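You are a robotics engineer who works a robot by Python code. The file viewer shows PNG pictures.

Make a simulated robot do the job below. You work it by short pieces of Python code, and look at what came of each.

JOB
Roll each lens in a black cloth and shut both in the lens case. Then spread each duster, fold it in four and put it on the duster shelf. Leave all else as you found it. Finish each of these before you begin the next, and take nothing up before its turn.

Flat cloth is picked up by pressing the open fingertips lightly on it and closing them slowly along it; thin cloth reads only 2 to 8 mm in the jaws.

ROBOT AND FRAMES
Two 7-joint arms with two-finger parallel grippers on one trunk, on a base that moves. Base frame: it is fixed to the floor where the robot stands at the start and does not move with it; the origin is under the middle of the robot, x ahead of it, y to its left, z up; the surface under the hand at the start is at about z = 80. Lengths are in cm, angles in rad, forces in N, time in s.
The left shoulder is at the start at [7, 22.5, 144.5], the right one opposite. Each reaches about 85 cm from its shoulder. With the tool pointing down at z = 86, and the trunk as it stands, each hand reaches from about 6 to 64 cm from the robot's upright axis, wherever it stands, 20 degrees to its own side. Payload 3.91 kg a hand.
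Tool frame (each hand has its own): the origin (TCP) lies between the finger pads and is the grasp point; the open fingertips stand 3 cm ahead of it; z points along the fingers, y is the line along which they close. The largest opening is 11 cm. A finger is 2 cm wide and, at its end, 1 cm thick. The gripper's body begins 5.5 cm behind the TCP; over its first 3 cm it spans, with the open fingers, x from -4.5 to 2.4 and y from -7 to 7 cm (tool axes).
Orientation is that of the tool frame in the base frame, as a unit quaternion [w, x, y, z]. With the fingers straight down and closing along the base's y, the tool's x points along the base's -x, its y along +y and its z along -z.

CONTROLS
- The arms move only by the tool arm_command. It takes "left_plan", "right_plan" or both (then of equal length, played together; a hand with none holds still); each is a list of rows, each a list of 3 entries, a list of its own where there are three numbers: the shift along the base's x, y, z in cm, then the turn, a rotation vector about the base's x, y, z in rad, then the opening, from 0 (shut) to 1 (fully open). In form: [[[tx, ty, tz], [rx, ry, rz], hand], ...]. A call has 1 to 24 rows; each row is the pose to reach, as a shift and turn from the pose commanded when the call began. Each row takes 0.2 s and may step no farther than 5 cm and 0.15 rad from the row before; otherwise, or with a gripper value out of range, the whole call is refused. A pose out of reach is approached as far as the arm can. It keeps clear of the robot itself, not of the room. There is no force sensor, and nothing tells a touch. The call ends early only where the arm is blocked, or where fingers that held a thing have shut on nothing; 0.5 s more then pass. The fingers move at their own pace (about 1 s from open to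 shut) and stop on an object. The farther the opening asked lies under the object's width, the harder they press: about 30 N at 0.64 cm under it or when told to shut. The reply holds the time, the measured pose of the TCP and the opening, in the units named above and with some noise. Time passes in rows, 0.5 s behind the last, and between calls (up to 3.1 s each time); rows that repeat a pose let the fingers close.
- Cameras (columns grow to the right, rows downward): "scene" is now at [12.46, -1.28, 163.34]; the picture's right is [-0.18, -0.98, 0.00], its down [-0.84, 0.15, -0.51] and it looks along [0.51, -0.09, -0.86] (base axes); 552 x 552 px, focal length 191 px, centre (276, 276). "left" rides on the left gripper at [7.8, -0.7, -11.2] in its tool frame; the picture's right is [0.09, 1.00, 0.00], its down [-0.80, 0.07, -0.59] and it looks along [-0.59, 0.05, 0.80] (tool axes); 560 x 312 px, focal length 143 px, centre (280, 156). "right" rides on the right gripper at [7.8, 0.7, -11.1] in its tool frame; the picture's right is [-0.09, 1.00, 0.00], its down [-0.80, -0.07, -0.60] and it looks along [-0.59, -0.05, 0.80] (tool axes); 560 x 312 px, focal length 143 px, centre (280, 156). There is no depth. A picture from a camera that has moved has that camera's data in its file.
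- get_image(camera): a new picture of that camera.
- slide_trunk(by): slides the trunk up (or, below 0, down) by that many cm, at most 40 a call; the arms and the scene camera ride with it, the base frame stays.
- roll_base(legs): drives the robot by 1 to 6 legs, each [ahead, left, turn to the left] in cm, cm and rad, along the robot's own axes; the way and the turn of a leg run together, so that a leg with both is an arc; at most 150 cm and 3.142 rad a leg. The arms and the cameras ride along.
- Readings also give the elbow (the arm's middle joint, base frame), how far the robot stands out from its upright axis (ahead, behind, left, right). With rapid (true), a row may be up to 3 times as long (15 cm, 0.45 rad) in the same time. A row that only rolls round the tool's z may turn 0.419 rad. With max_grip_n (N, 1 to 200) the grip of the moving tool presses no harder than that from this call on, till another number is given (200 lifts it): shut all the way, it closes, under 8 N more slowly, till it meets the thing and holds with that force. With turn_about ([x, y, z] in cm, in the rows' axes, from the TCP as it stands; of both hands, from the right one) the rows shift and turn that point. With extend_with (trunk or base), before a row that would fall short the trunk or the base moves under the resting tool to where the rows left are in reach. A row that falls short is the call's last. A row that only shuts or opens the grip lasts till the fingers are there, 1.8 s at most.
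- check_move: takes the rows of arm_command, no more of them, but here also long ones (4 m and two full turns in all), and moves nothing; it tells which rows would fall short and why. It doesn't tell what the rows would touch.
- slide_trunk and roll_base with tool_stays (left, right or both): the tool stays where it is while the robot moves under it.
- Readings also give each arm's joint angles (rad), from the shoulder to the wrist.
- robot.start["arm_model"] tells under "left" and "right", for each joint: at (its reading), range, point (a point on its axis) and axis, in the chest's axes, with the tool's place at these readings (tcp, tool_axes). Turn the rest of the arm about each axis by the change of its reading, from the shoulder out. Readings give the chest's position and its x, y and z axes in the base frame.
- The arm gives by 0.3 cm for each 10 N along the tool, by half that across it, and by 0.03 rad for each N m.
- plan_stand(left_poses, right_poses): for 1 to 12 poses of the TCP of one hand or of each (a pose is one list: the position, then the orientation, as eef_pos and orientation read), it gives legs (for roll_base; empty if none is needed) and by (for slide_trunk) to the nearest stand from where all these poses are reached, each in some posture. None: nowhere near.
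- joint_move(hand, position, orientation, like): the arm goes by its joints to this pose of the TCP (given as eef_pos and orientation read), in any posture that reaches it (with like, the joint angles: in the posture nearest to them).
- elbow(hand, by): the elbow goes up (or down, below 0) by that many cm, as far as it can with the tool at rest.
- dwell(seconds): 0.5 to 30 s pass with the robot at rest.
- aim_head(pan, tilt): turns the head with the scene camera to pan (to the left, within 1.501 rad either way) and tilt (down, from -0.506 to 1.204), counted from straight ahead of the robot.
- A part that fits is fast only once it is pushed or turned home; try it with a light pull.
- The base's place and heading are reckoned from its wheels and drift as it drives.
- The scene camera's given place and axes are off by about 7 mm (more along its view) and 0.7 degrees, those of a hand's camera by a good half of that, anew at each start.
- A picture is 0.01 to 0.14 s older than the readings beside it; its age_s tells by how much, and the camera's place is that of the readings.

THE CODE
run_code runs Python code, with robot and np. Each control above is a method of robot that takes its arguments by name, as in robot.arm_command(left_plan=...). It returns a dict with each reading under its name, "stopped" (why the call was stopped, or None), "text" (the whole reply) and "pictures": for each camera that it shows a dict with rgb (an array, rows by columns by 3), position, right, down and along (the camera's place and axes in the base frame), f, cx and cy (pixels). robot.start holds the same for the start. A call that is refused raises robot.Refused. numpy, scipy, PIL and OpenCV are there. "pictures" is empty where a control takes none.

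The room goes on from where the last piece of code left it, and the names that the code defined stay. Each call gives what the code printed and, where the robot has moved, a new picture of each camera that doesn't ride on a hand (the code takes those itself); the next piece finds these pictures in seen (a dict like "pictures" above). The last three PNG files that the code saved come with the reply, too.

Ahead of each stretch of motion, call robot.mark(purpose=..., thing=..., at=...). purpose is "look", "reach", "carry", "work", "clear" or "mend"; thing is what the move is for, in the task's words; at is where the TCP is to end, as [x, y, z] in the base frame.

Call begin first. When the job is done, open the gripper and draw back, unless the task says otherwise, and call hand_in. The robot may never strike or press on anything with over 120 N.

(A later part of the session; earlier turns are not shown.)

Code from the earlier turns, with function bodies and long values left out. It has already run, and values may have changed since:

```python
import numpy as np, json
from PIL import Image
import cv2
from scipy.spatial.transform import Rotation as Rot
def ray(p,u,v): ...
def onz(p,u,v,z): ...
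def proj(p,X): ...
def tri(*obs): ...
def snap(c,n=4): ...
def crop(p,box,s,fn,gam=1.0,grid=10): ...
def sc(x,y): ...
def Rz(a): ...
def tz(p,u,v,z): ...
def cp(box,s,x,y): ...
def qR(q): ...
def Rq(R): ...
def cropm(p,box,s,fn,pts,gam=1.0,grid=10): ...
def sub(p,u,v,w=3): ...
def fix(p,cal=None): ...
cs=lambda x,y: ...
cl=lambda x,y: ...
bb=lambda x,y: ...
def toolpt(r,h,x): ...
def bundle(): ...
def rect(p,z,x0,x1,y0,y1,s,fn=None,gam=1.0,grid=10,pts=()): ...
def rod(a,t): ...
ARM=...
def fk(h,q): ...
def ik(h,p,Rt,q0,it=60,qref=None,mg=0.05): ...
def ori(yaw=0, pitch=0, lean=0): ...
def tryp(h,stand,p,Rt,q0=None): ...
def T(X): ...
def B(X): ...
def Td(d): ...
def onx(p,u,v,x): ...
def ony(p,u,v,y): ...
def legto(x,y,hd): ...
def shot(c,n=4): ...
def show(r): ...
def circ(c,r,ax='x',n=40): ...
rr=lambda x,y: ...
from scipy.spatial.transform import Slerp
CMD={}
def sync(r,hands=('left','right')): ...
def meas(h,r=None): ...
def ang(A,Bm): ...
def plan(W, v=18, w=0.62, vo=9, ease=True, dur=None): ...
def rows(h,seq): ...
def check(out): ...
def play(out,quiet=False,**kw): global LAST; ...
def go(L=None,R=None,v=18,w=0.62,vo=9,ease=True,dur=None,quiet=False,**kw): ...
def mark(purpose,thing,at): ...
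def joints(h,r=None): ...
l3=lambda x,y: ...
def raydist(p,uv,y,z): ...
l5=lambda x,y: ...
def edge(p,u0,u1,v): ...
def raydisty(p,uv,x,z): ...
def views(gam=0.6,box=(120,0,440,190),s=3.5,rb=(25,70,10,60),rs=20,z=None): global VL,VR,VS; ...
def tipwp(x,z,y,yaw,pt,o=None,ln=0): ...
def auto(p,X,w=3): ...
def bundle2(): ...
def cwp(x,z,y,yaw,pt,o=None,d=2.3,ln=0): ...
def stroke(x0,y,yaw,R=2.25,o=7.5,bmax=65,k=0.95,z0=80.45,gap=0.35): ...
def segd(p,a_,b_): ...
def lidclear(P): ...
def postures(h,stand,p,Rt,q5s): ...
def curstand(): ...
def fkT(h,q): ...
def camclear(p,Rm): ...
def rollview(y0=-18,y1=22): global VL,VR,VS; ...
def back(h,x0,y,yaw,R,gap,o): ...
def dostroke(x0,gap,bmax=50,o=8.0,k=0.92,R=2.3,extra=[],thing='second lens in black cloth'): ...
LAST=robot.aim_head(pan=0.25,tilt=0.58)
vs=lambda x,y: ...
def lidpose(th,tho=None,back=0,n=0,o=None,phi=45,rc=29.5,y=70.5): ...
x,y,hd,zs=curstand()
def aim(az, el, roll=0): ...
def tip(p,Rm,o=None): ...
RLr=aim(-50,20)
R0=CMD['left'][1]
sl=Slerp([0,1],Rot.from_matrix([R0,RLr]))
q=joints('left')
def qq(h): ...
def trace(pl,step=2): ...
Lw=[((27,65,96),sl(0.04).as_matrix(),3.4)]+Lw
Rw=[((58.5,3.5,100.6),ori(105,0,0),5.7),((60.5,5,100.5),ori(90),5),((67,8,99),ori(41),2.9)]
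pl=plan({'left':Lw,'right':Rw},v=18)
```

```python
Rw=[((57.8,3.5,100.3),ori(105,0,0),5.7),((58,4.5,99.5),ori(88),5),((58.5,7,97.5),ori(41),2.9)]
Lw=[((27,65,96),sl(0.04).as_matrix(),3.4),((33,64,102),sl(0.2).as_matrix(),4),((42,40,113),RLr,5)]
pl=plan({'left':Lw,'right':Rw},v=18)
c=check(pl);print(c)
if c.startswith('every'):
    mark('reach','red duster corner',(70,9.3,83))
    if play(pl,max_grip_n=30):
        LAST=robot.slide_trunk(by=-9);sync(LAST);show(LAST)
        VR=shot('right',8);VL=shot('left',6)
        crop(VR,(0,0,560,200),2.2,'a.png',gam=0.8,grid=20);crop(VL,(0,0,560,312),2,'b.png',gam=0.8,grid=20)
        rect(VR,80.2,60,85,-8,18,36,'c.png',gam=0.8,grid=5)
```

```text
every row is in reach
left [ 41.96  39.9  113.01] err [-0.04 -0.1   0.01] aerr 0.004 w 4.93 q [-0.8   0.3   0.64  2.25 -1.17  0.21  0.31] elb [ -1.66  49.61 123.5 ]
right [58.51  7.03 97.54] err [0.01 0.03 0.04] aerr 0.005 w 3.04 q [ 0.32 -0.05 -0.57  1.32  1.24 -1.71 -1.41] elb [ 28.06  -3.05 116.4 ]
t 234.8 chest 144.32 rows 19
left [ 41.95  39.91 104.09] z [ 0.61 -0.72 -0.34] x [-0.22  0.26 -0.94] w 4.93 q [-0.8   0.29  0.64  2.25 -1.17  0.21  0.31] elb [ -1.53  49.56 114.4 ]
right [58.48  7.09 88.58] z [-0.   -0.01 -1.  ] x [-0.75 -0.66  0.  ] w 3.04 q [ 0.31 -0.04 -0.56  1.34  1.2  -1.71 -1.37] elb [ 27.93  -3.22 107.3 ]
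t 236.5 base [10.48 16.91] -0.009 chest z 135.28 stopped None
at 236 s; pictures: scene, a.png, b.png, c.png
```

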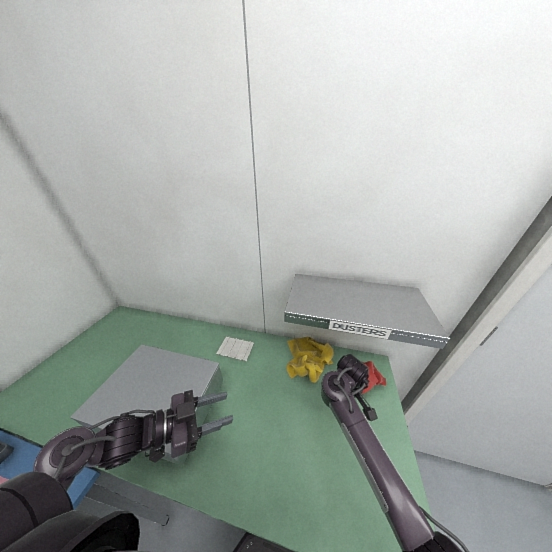

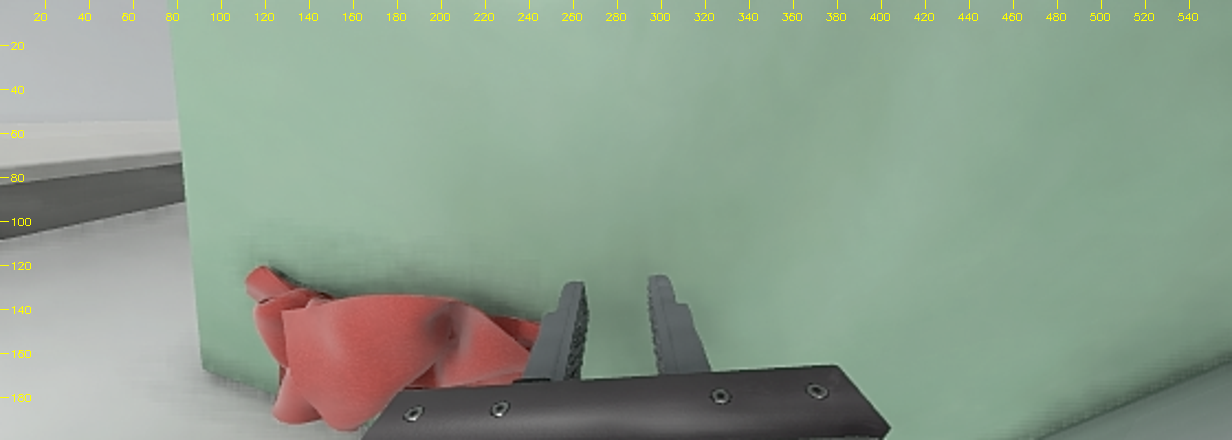

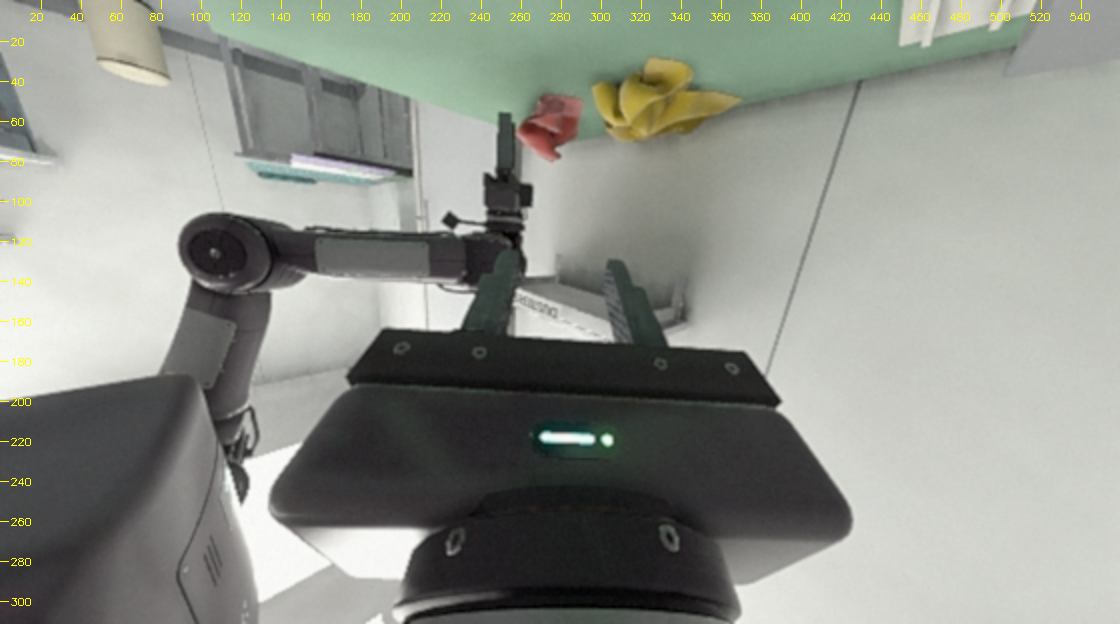

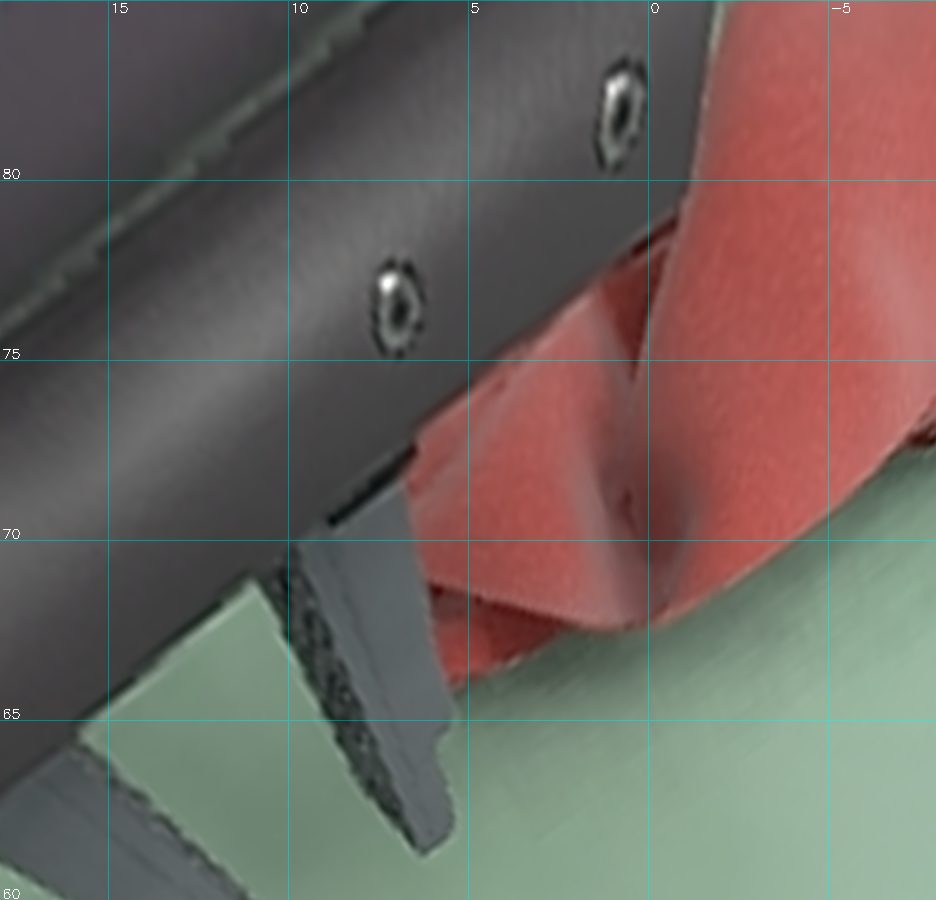

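```python
pl=plan({'right':[((66,8,87.3),ori(41),2.9),((71.2,8.4,85.5),ori(41),2.9)]},v=14)
c=check(pl);print(c)
if c.startswith('every'):
    mark('reach','red duster corner',(71.4,8.4,83))
    play(pl)
    VR=shot('right',8);VL=shot('left',6)
    crop(VR,(180,60,380,190),5.5,'a.png',gam=0.8,grid=20);crop(VL,(200,20,400,180),5,'b.png',gam=0.8,grid=20)
    rect(VR,80.2,62,80,-2,16,50,'c.png',gam=0.8,grid=2)
```

```text
every row is in reach
right [71.25  8.41 85.37] err [ 0.05  0.01 -0.13] aerr 0.007 w 3.04 q [ 0.67 -0.16 -0.2   0.7  -0.02 -1.38 -0.45] elb [ 37.03  -0.49 113.3 ]
t 239.4 chest 135.31 rows 7
at 239 s; pictures: scene, a.png, b.png, c.png
```

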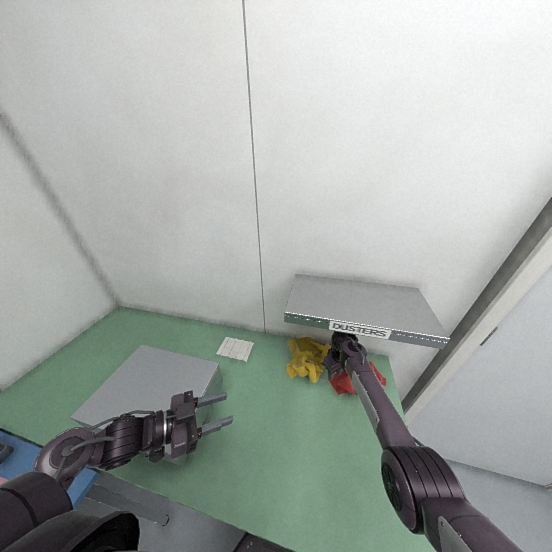

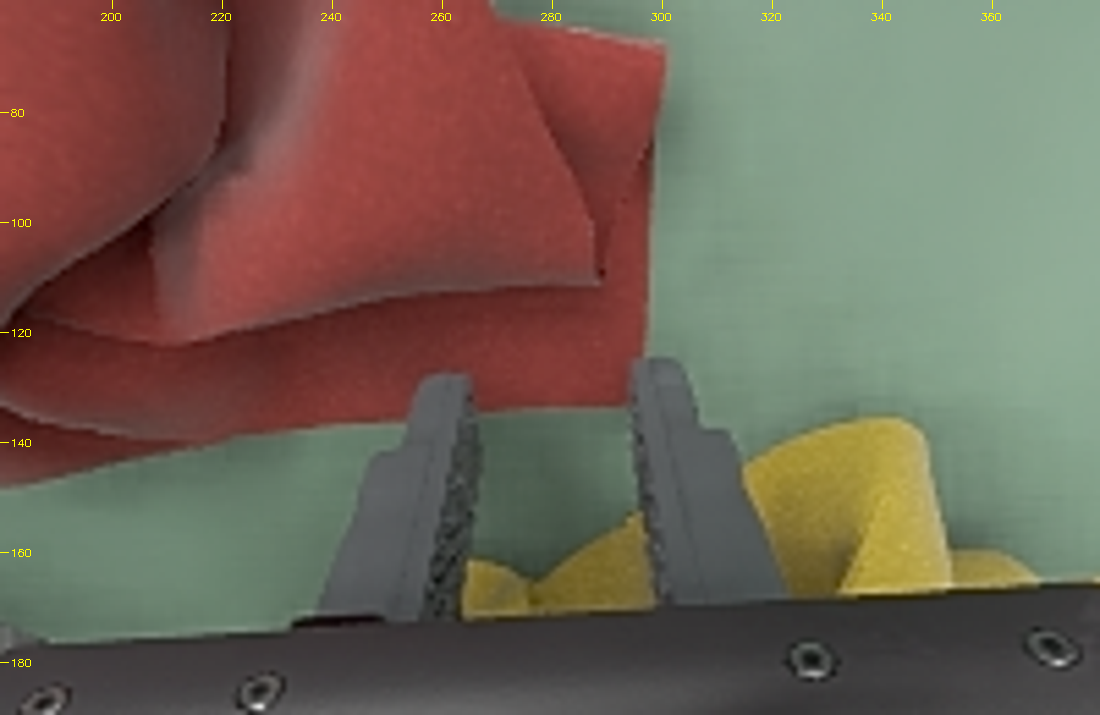

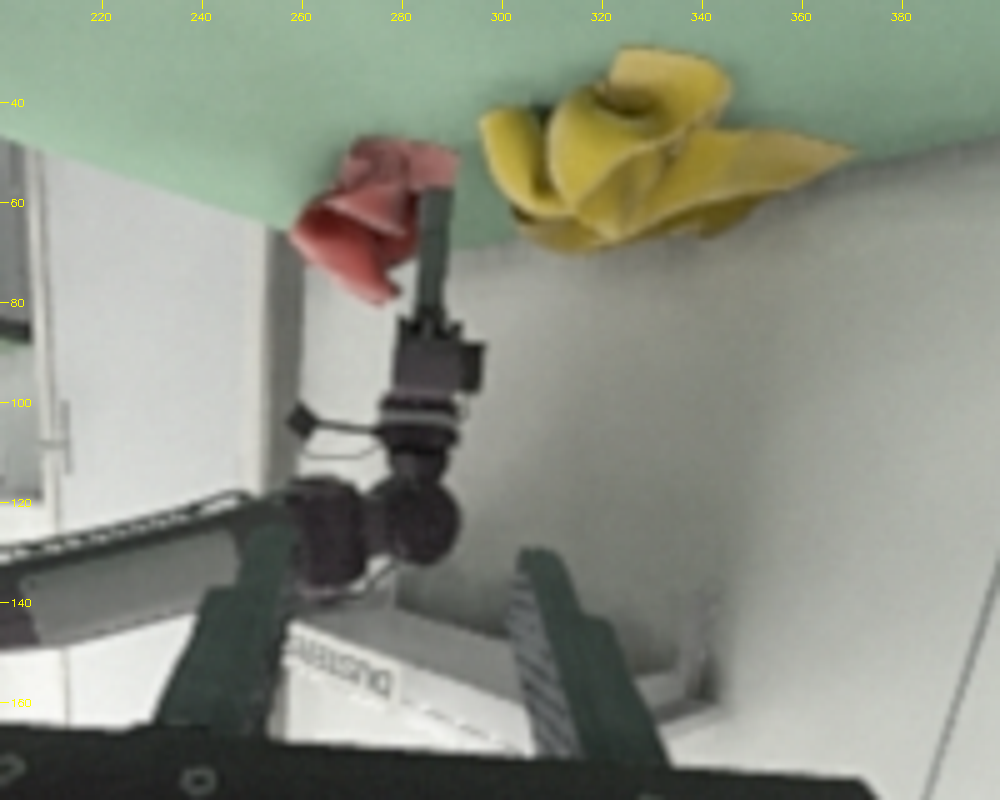

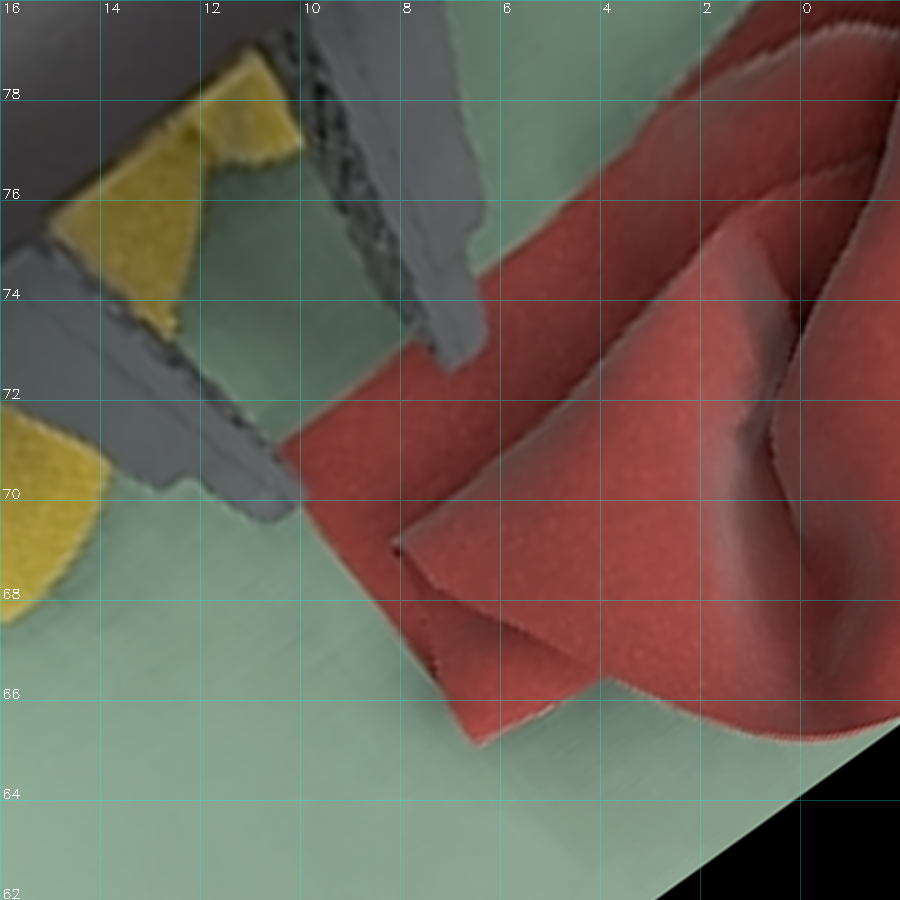

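```python
u=np.array([0.66,-0.75,0]);P=np.array([71.4,8.42,83.02])
mark('reach','red duster corner',P)
go(R=[(P,ori(41),2.9)],v=5)
print(meas('right')[0])
```

```text
right [71.48  8.42 83.14] err [0.08 0.   0.12] aerr 0.007 w 2.75 q [ 0.73 -0.17 -0.19  0.53 -0.01 -1.27 -0.45] elb [ 38.42  -0.17 114.6 ]
t 241.0 chest 135.32 rows 5
[71.48  8.42 83.14]
at 241 s; pictures: scene
```

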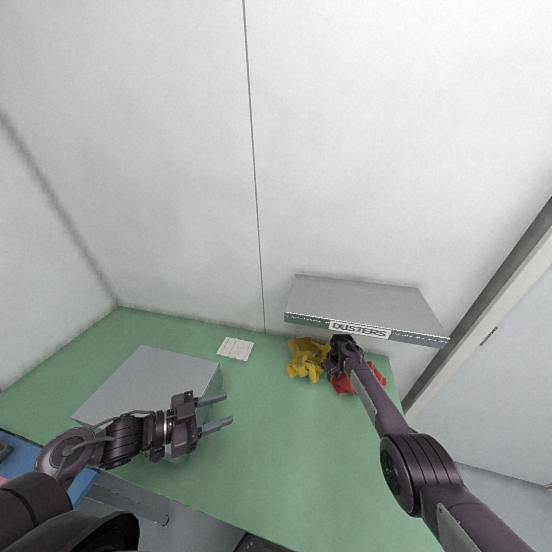

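```python
mark('work','red duster corner',P+1.25*u)
go(R=[(P+1.25*u,None,0.0),(None,None,0.0)],dur=[1.6,0.6],ease=False,max_grip_n=30)
VR=shot('right',6)
crop(VR,(200,60,360,180),7,'a.png',gam=0.8,grid=20)
```

```text
right [72.35  7.52 83.15] err [0.12 0.03 0.13] aerr 0.011 w 0.19 q [ 0.78 -0.16 -0.17  0.45 -0.02 -1.24 -0.45] elb [ 39.4   -0.37 115.7 ]
t 244.9 chest 135.31 rows 11
at 245 s; pictures: scene, a.png
```

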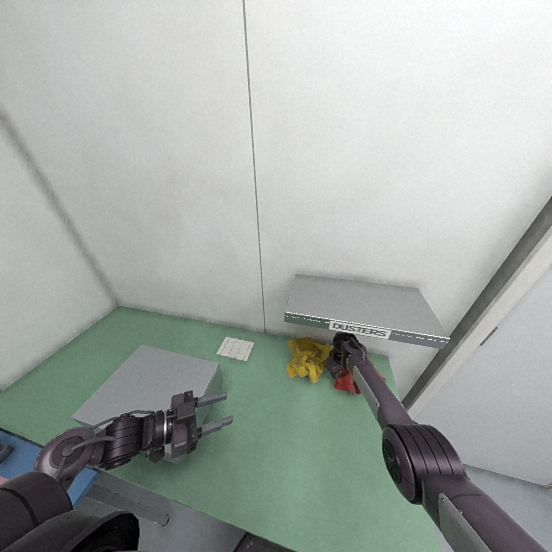

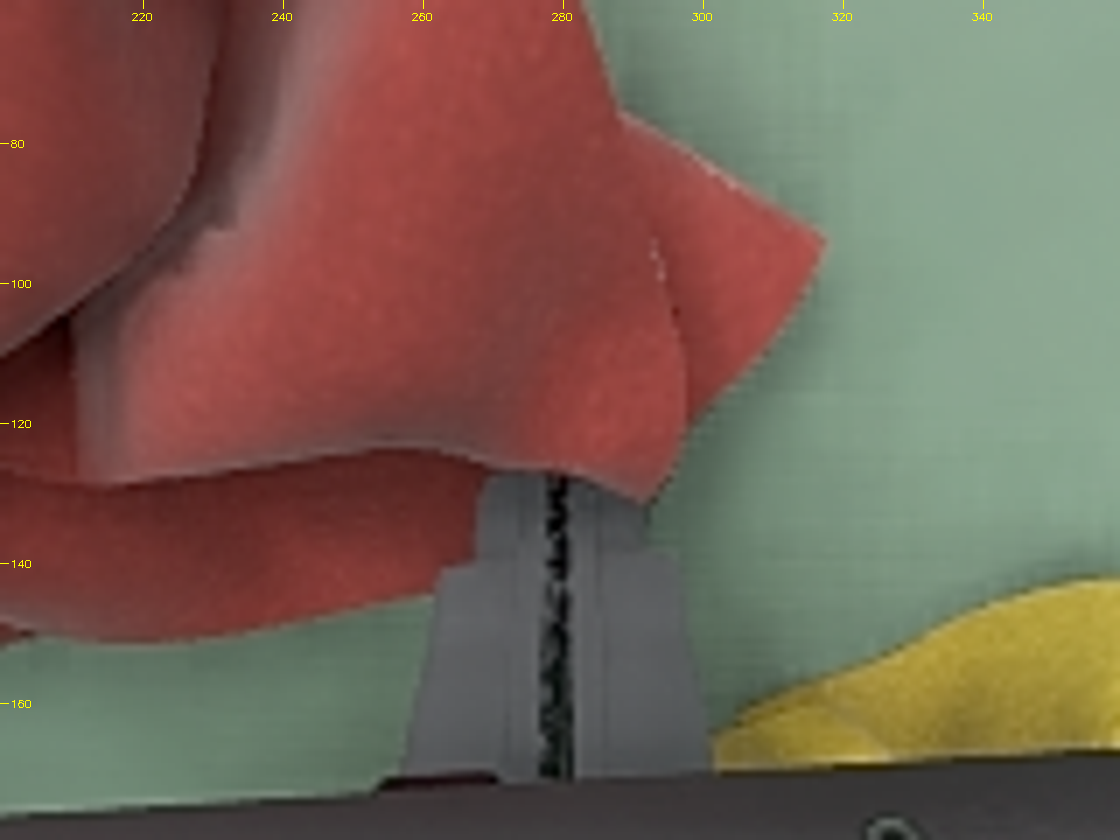

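```python
Rw=[((68,7.6,86),ori(41),0),((58,8,88.5),aim(41,86),0),tip((53,11,100),aim(38,55),0),tip((53,14,119),aim(35,22),0)]
pl=plan({'right':Rw},v=16)
c=check(pl);print(c,len(pl['right']))
if c.startswith('every'):
    mark('carry','red duster',Rw[-1][0])
    play(pl)
    VR=shot('right',4);VL=shot('left',6);VS=shot('scene',4)
    crop(VR,(100,0,460,200),3,'a.png',gam=0.8,grid=20);crop(VL,(140,0,420,200),4,'b.png',gam=0.8,grid=20);crop(VS,(220,270,440,490),5,'c.png',gam=0.8,grid=20)
```

```text
right hand would fall short: row 16, 17, 18 (row 16: joint 4 at its end (1 is at the shoulder); short by 1.7 cm and 0.052 rad; the last pose is in reach with the trunk moved by 5.0 cm; with extend_with the robot looks for a place from which the rows are in reach) 18
at 245 s; pictures: scene
```

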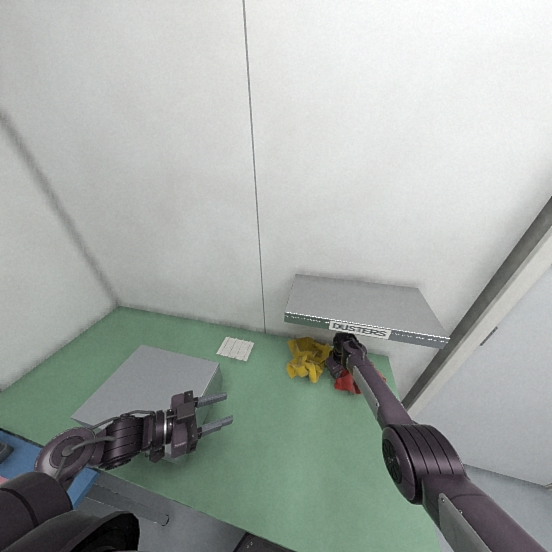

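```python
Rw=[((68,7.6,86),ori(41),0),((58.5,8,88.5),aim(43,86),0),tip((55,11,100),aim(50,55),0),tip((56,15,119),aim(55,25),0)]
pl=plan({'right':Rw},v=16)
c=check(pl);print(c,len(pl['right']))
print([ (s[0]-19*s[1][:,2]).round(0).tolist() for s in pl['right']])
if c.startswith('every'):
    mark('carry','red duster',Rw[-1][0])
    play(pl)
    VR=shot('right',4);VL=shot('left',6);VS=shot('scene',4)
    crop(VR,(100,0,460,200),3,'a.png',gam=0.8,grid=20);crop(VL,(140,0,420,200),4,'b.png',gam=0.8,grid=20);crop(VS,(220,270,440,490),5,'c.png',gam=0.8,grid=20)
```

```text
every row is in reach 17
[[71.0, 8.0, 103.0], [69.0, 8.0, 104.0], [66.0, 8.0, 105.0], [63.0, 7.0, 106.0], [59.0, 7.0, 107.0], [56.0, 7.0, 108.0], [54.0, 5.0, 110.0], [51.0, 4.0, 112.0], [49.0, 3.0, 115.0], [47.0, 2.0, 117.0], [46.0, 1.0, 119.0], [46.0, 0.0, 121.0], [45.0, -0.0, 123.0], [45.0, -1.0, 125.0], [45.0, -1.0, 126.0], [45.0, -1.0, 128.0], [45.0, -1.0, 128.0]]
!! time_s: 247.2
left_eef_pos: [54.92, 18.25, 104.09]
left_orientation: [0.454, 0.499, 0.65, -0.349]
left_width: 4.93
left_joint angles: [-0.808, 0.291, 0.646, 2.253, -1.171, 0.211, 0.309]
left_elbow: [19.5, 45.5, 114.5]
right_eef_pos: [65.51, -22.6, 84.52]
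right_orientation: [0.0, -0.134, 0.991, 0.001]
right_width: 0.19
right_joint angles: [0.953, 0.024, -0.845, 0.436, -1.115, -0.81, 0.826]
right_elbow: [36.3, -22.5, 118.9]
right joints allow a turn about the tool's z of: [3.84, -4.887]
trunk travel left (down, up): [-84.6, 9.4]
robot x, y, heading: [16.67, 10.84, -0.448]
stands out: [64.0, 26.0, 48.0, 29.0]
chest position: [17.16, 10.93, 135.23]
chest axes: [[0.9015, -0.4329, -0.0037], [0.4329, 0.9015, -0.0007], [0.0036, -0.001, 1.0]]
head pan, tilt: [0.251, 0.579]
stopped in row 4 (right hand): the arm was blocked; the commanded pose is now the measured one
at 247 s; pictures: scene, a.png, b.png, c.png
```

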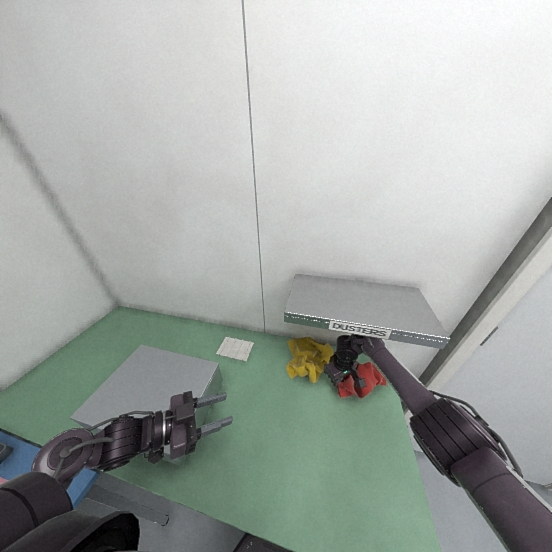

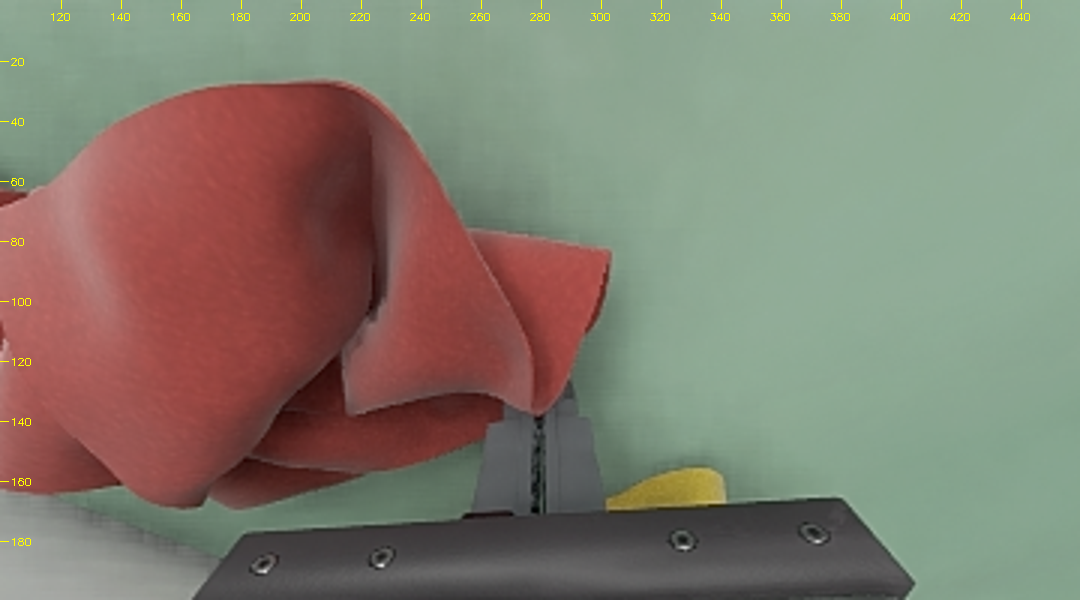

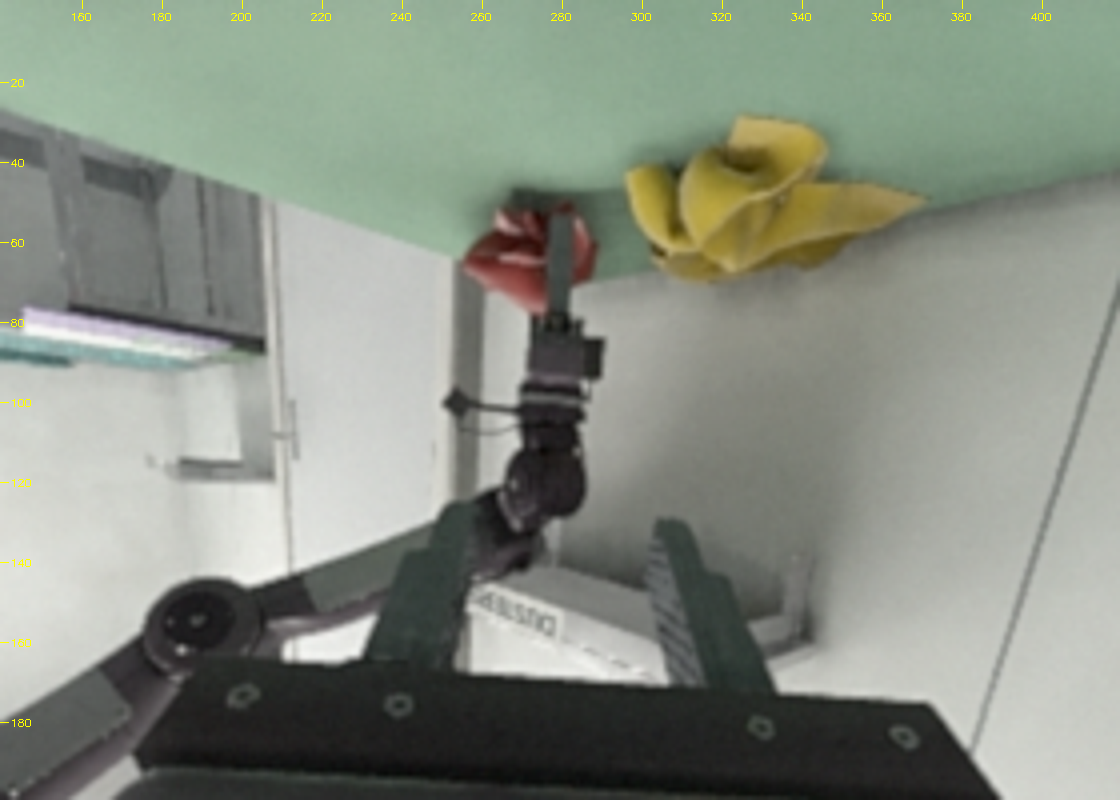

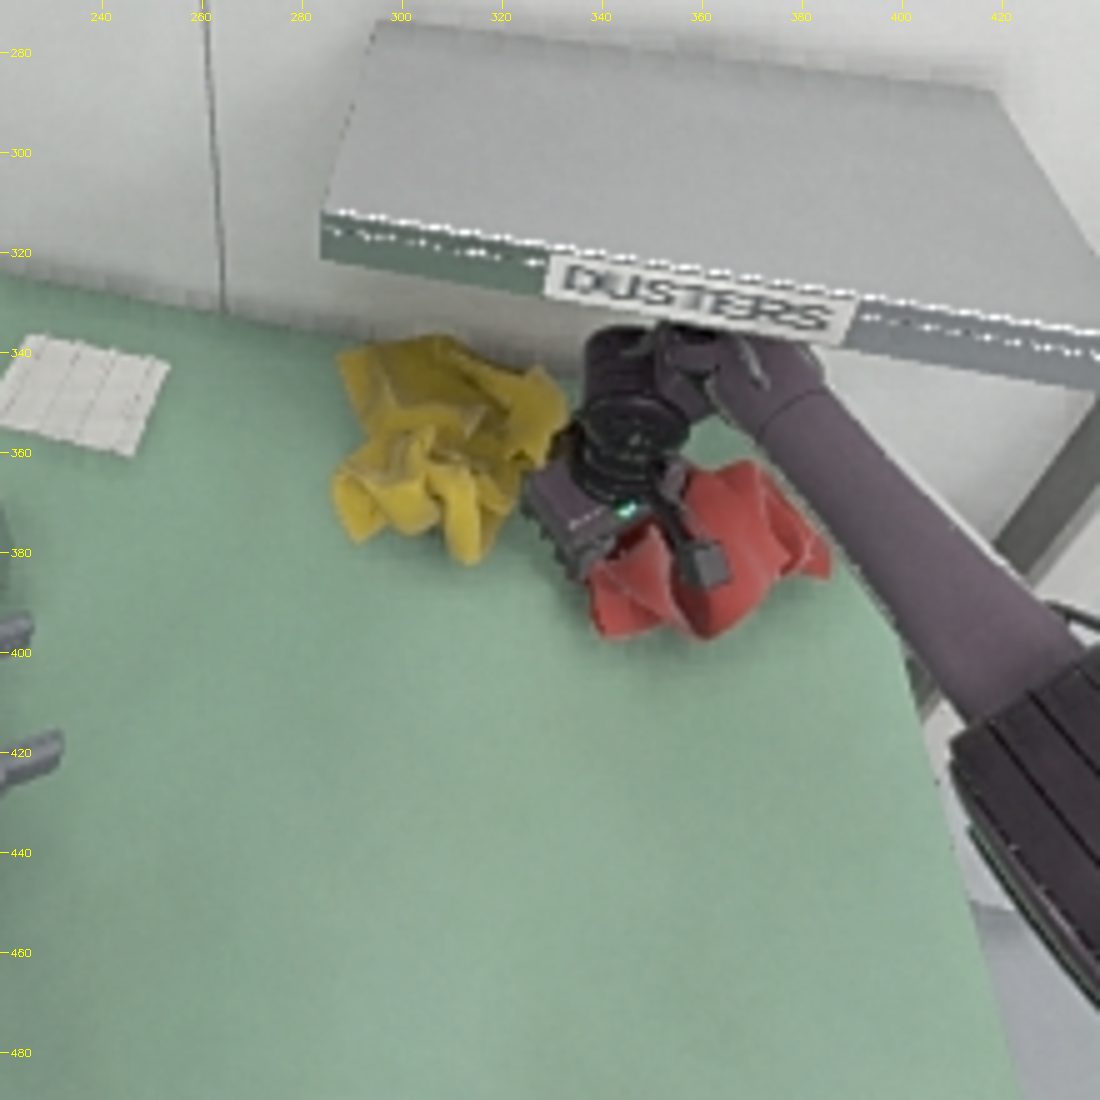

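```python
show(LAST)
p,Rm,Pj=fkT('right',qq('right'));print(Pj.round(1))
VL=shot('left',10);VS=shot('scene',8)
crop(VL,(240,115,360,175),9,'b.png',gam=1.2,grid=10)
crop(VS,(270,265,460,360),6,'c.png',gam=1.0,grid=10)
```

```text
left [ 41.94  39.88 104.09] z [ 0.61 -0.72 -0.34] x [-0.22  0.26 -0.94] w 4.93 q [-0.81  0.29  0.65  2.25 -1.17  0.21  0.31] elb [ -1.71  49.47 114.5 ]
right [68.9   7.42 84.52] z [-0.  0. -1.] x [-0.76 -0.65 -0.  ] w 0.19 q [ 0.95  0.02 -0.84  0.44 -1.11 -0.81  0.83] elb [ 42.42  -4.92 118.9 ]
t 247.2 base [10.47 16.9 ] -0.009 chest z 135.23 stopped stopped in row 4 (right hand): the arm was blocked; the commanded pose is now the measured one
[[ 17.4   1.6 135.3]
 [ 17.4  -5.4 135.3]
 [ 24.7  -5.6 130.1]
 [ 42.7  -4.8 119. ]
 [ 68.5   2.  109. ]
 [ 68.8   7.4 103.9]
 [ 68.8   7.4  98.4]]
at 247 s; pictures: b.png, c.png
```

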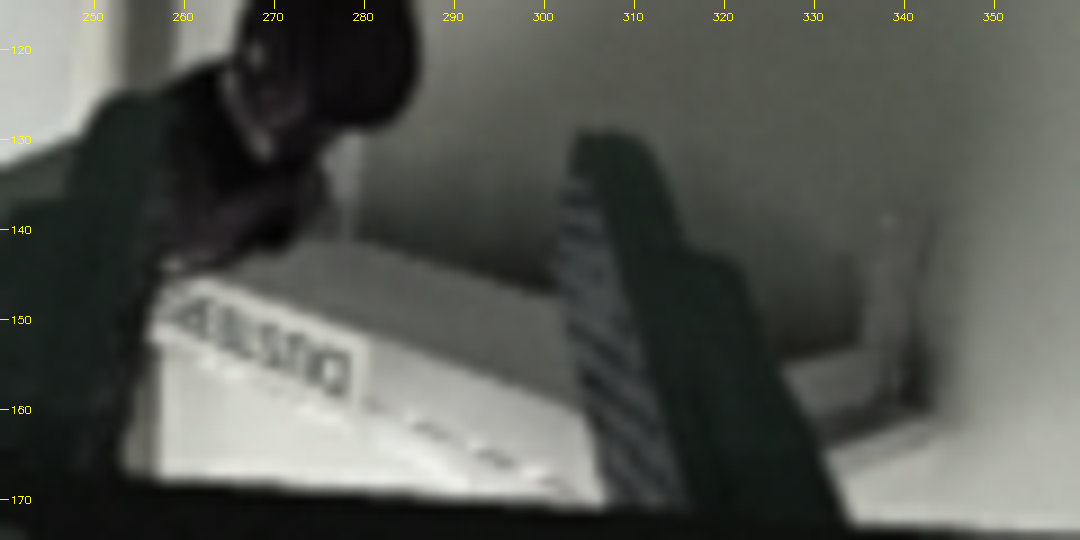

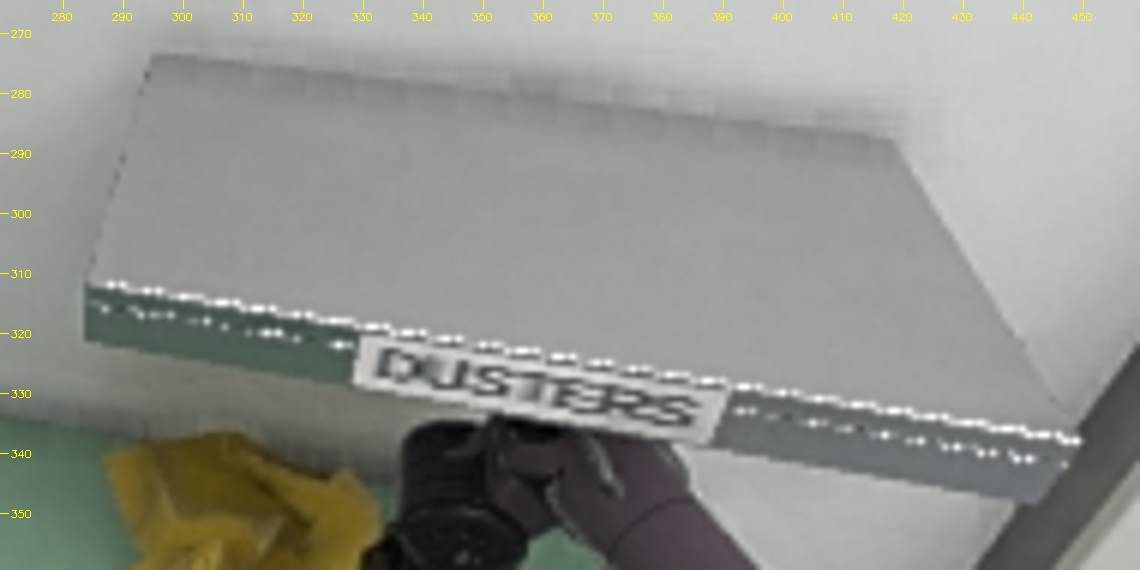

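```python
mark('mend','red duster',meas('right')[0])
LAST=robot.elbow(hand='right',by=-5);print(LAST['text'][-200:]);sync(LAST,['right']);CMD['right'][2]=0;show(LAST)
print(fkT('right',qq('right'))[2].round(1))
```

```text
]
stands out: [64.0, 26.0, 48.0, 28.0]
chest position: [17.06, 11.03, 135.07]
chest axes: [[0.9017, -0.4324, -0.0026], [0.4324, 0.9017, -0.0011], [0.0028, -0.0001, 1.0]]
head pan, tilt: [0.251, 0.579]
left [ 41.96  39.96 104.03] z [ 0.61 -0.72 -0.34] x [-0.22  0.26 -0.94] w 4.93 q [-0.8   0.29  0.65  2.25 -1.17  0.21  0.31] elb [ -1.62  49.52 114.2 ]
right [68.99  7.53 84.68] z [ 0.  0. -1.] x [-0.76 -0.65 -0.  ] w 0.19 q [ 0.75  0.   -0.4   0.64 -0.89 -1.21  0.45] elb [ 39.07  -4.84 114.4 ]
t 248.3 base [10.48 16.91] -0.009 chest z 135.07 stopped None
[[ 17.3   1.7 135.1]
 [ 17.2  -5.3 135.1]
 [ 23.4  -5.4 128.5]
 [ 39.1  -4.8 114.5]
 [ 66.    1.  106.5]
 [ 68.8   7.4 104. ]
 [ 68.8   7.4  98.5]]
at 248 s; pictures: scene
```

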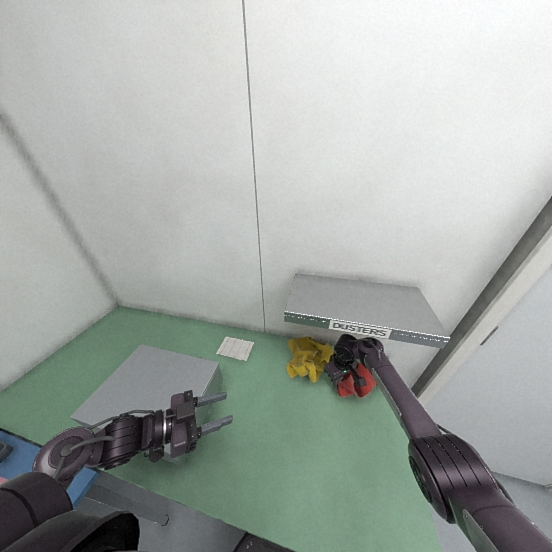

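```python
mark('carry','red duster',meas('right')[0]-[10,0,0])
LAST=robot.roll_base(legs=[[-10,0,0]]);sync(LAST);CMD['right'][2]=0;show(LAST)
Rw=[tip((55,9,86),aim(41,78),0),tip((52,11,100),aim(38,55),0),tip((52,14,119),aim(35,25),0)]
pl=plan({'right':Rw},v=16)
print(check(pl),len(pl['right']))
print([ (s[0]-19*s[1][:,2]).round(0).tolist() for s in pl['right']])
```

```text
left [ 31.77  40.07 104.04] z [ 0.61 -0.72 -0.34] x [-0.22  0.26 -0.94] w 4.93 q [-0.8   0.29  0.64  2.25 -1.17  0.21  0.32] elb [-11.82  49.58 114.2 ]
right [58.86  7.67 84.64] z [ 0.  0. -1.] x [-0.76 -0.65 -0.  ] w 0.19 q [ 0.75  0.   -0.41  0.63 -0.89 -1.21  0.45] elb [ 29.1   -4.77 114.5 ]
t 250.2 base [ 0.31 17.23] -0.009 chest z 135.08 stopped None
every row is in reach 14
[[57.0, 7.0, 104.0], [54.0, 7.0, 106.0], [51.0, 6.0, 108.0], [49.0, 5.0, 110.0], [46.0, 5.0, 113.0], [44.0, 4.0, 115.0], [43.0, 3.0, 117.0], [41.0, 3.0, 119.0], [40.0, 3.0, 121.0], [39.0, 2.0, 123.0], [37.0, 2.0, 125.0], [37.0, 2.0, 126.0], [36.0, 3.0, 128.0], [36.0, 3.0, 128.0]]
at 250 s; pictures: scene
```

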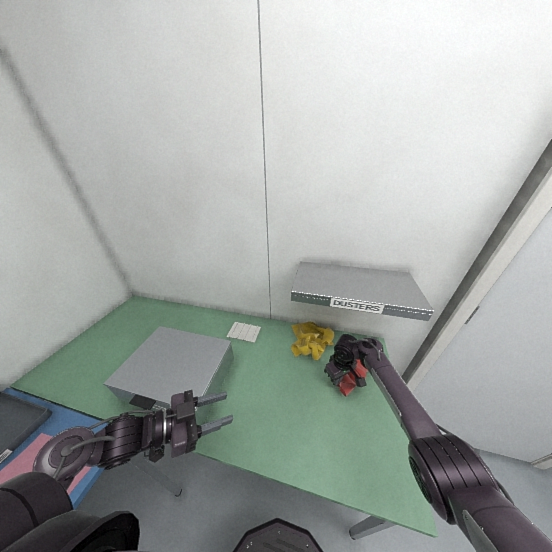

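```python
Rw=[tip((55,9,86),aim(41,78),0),tip((52,11,101),aim(38,55),0),tip((52,14,126),aim(35,22),0)]
pl=plan({'right':Rw},v=16)
c=check(pl);print(c)
if c.startswith('every'):
    mark('carry','red duster',Rw[-1][0])
    play(pl)
    VR=shot('right',4);VL=shot('left',6);VS=shot('scene',4)
    crop(VR,(100,0,460,200),3,'a.png',gam=0.8,grid=20);crop(VL,(140,0,420,200),4,'b.png',gam=0.8,grid=20);crop(VS,(240,240,440,460),5,'c.png',gam=0.8,grid=20)
```

```text
every row is in reach
right [ 49.69  12.35 127.01] err [-0.04 -0.05 -0.11] aerr 0.005 w 0.19 q [ 0.75  0.75 -0.53  2.34 -1.04 -0.71  1.7 ] elb [ 23.68 -25.22 119.7 ]
t 255.9 chest 135.1 rows 17
at 257 s; pictures: scene, a.png, b.png, c.png
```

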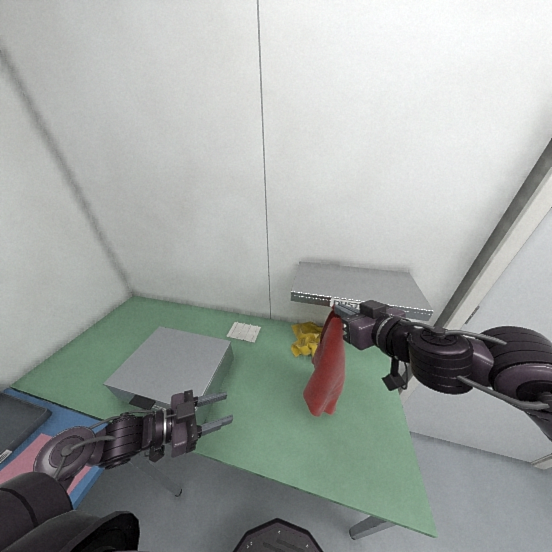

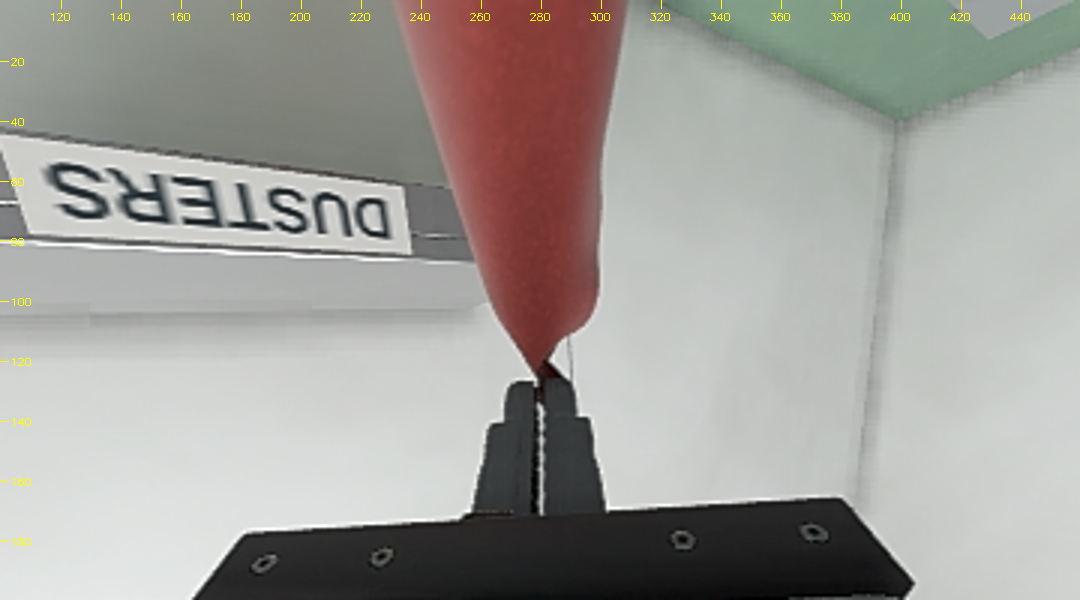

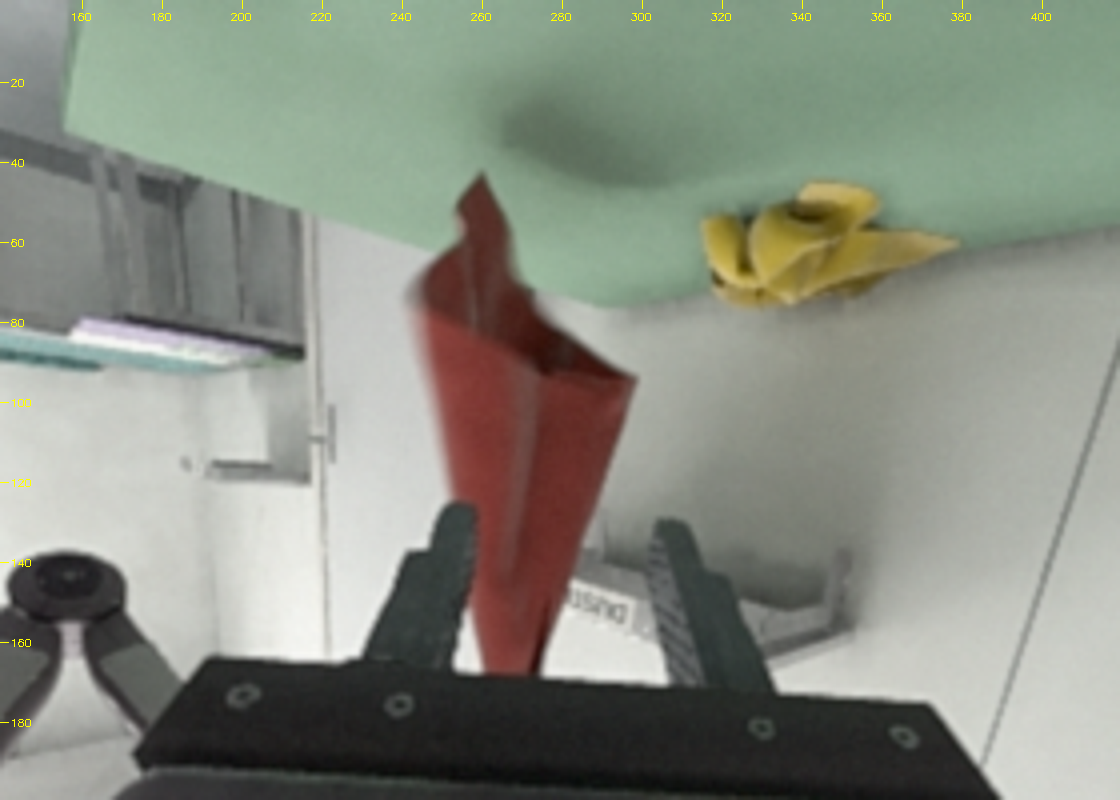

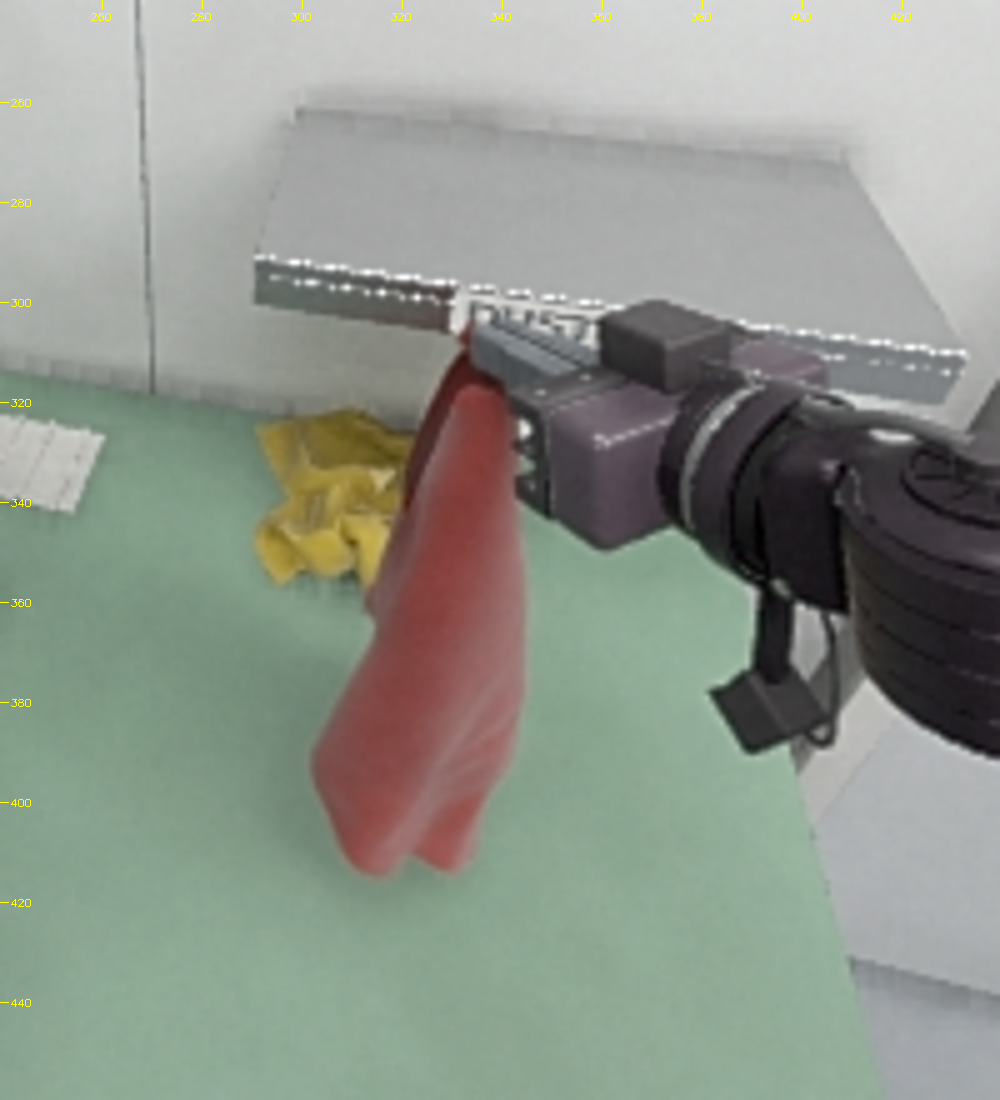

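```python
def cropu(p,box,s,fn,gam=0.8,grid=10,pts=()):
    # picture turned by 180 degrees, labels in true pixel coordinates
    x0,y0,x1,y1=box
    a=((p['rgb']/255.)**gam*255).astype(np.uint8)[y0:y1,x0:x1]
    im=cv2.resize(a,None,fx=s,fy=s,interpolation=cv2.INTER_CUBIC)[::-1,::-1].copy()
    for x in range(int(np.ceil(x0/grid))*grid,x1,grid):
        X=int((x1-x)*s);cv2.line(im,(X,0),(X,6),(255,255,0),1);cv2.putText(im,str(x),(X-12,18),0,0.38,(255,255,0),1)
    for y in range(int(np.ceil(y0/grid))*grid,y1,grid):
        Y=int((y1-y)*s);cv2.line(im,(0,Y),(6,Y),(255,255,0),1);cv2.putText(im,str(y),(8,Y+4),0,0.38,(255,255,0),1)
    for q in pts:
        u_,v_=proj(p,B(np.array(q,float)));cv2.circle(im,(int((x1-u_)*s),int((y1-v_)*s)),3,(0,255,255),-1)
    Image.fromarray(im).save(fn)
def cu(box,s,X,Y): return (box[2]-X/s,box[3]-Y/s)
VL=shot('left',8);VS=shot('scene',6)
cropu(VL,(220,30,330,170),8,'b.png',gam=0.7);crop(VS,(290,295,370,425),8,'c.png',gam=0.7,grid=10)
print(T(VL['position']))
```

```text
[ 22.02  50.17 100.64]
at 261 s; pictures: b.png, c.png
```

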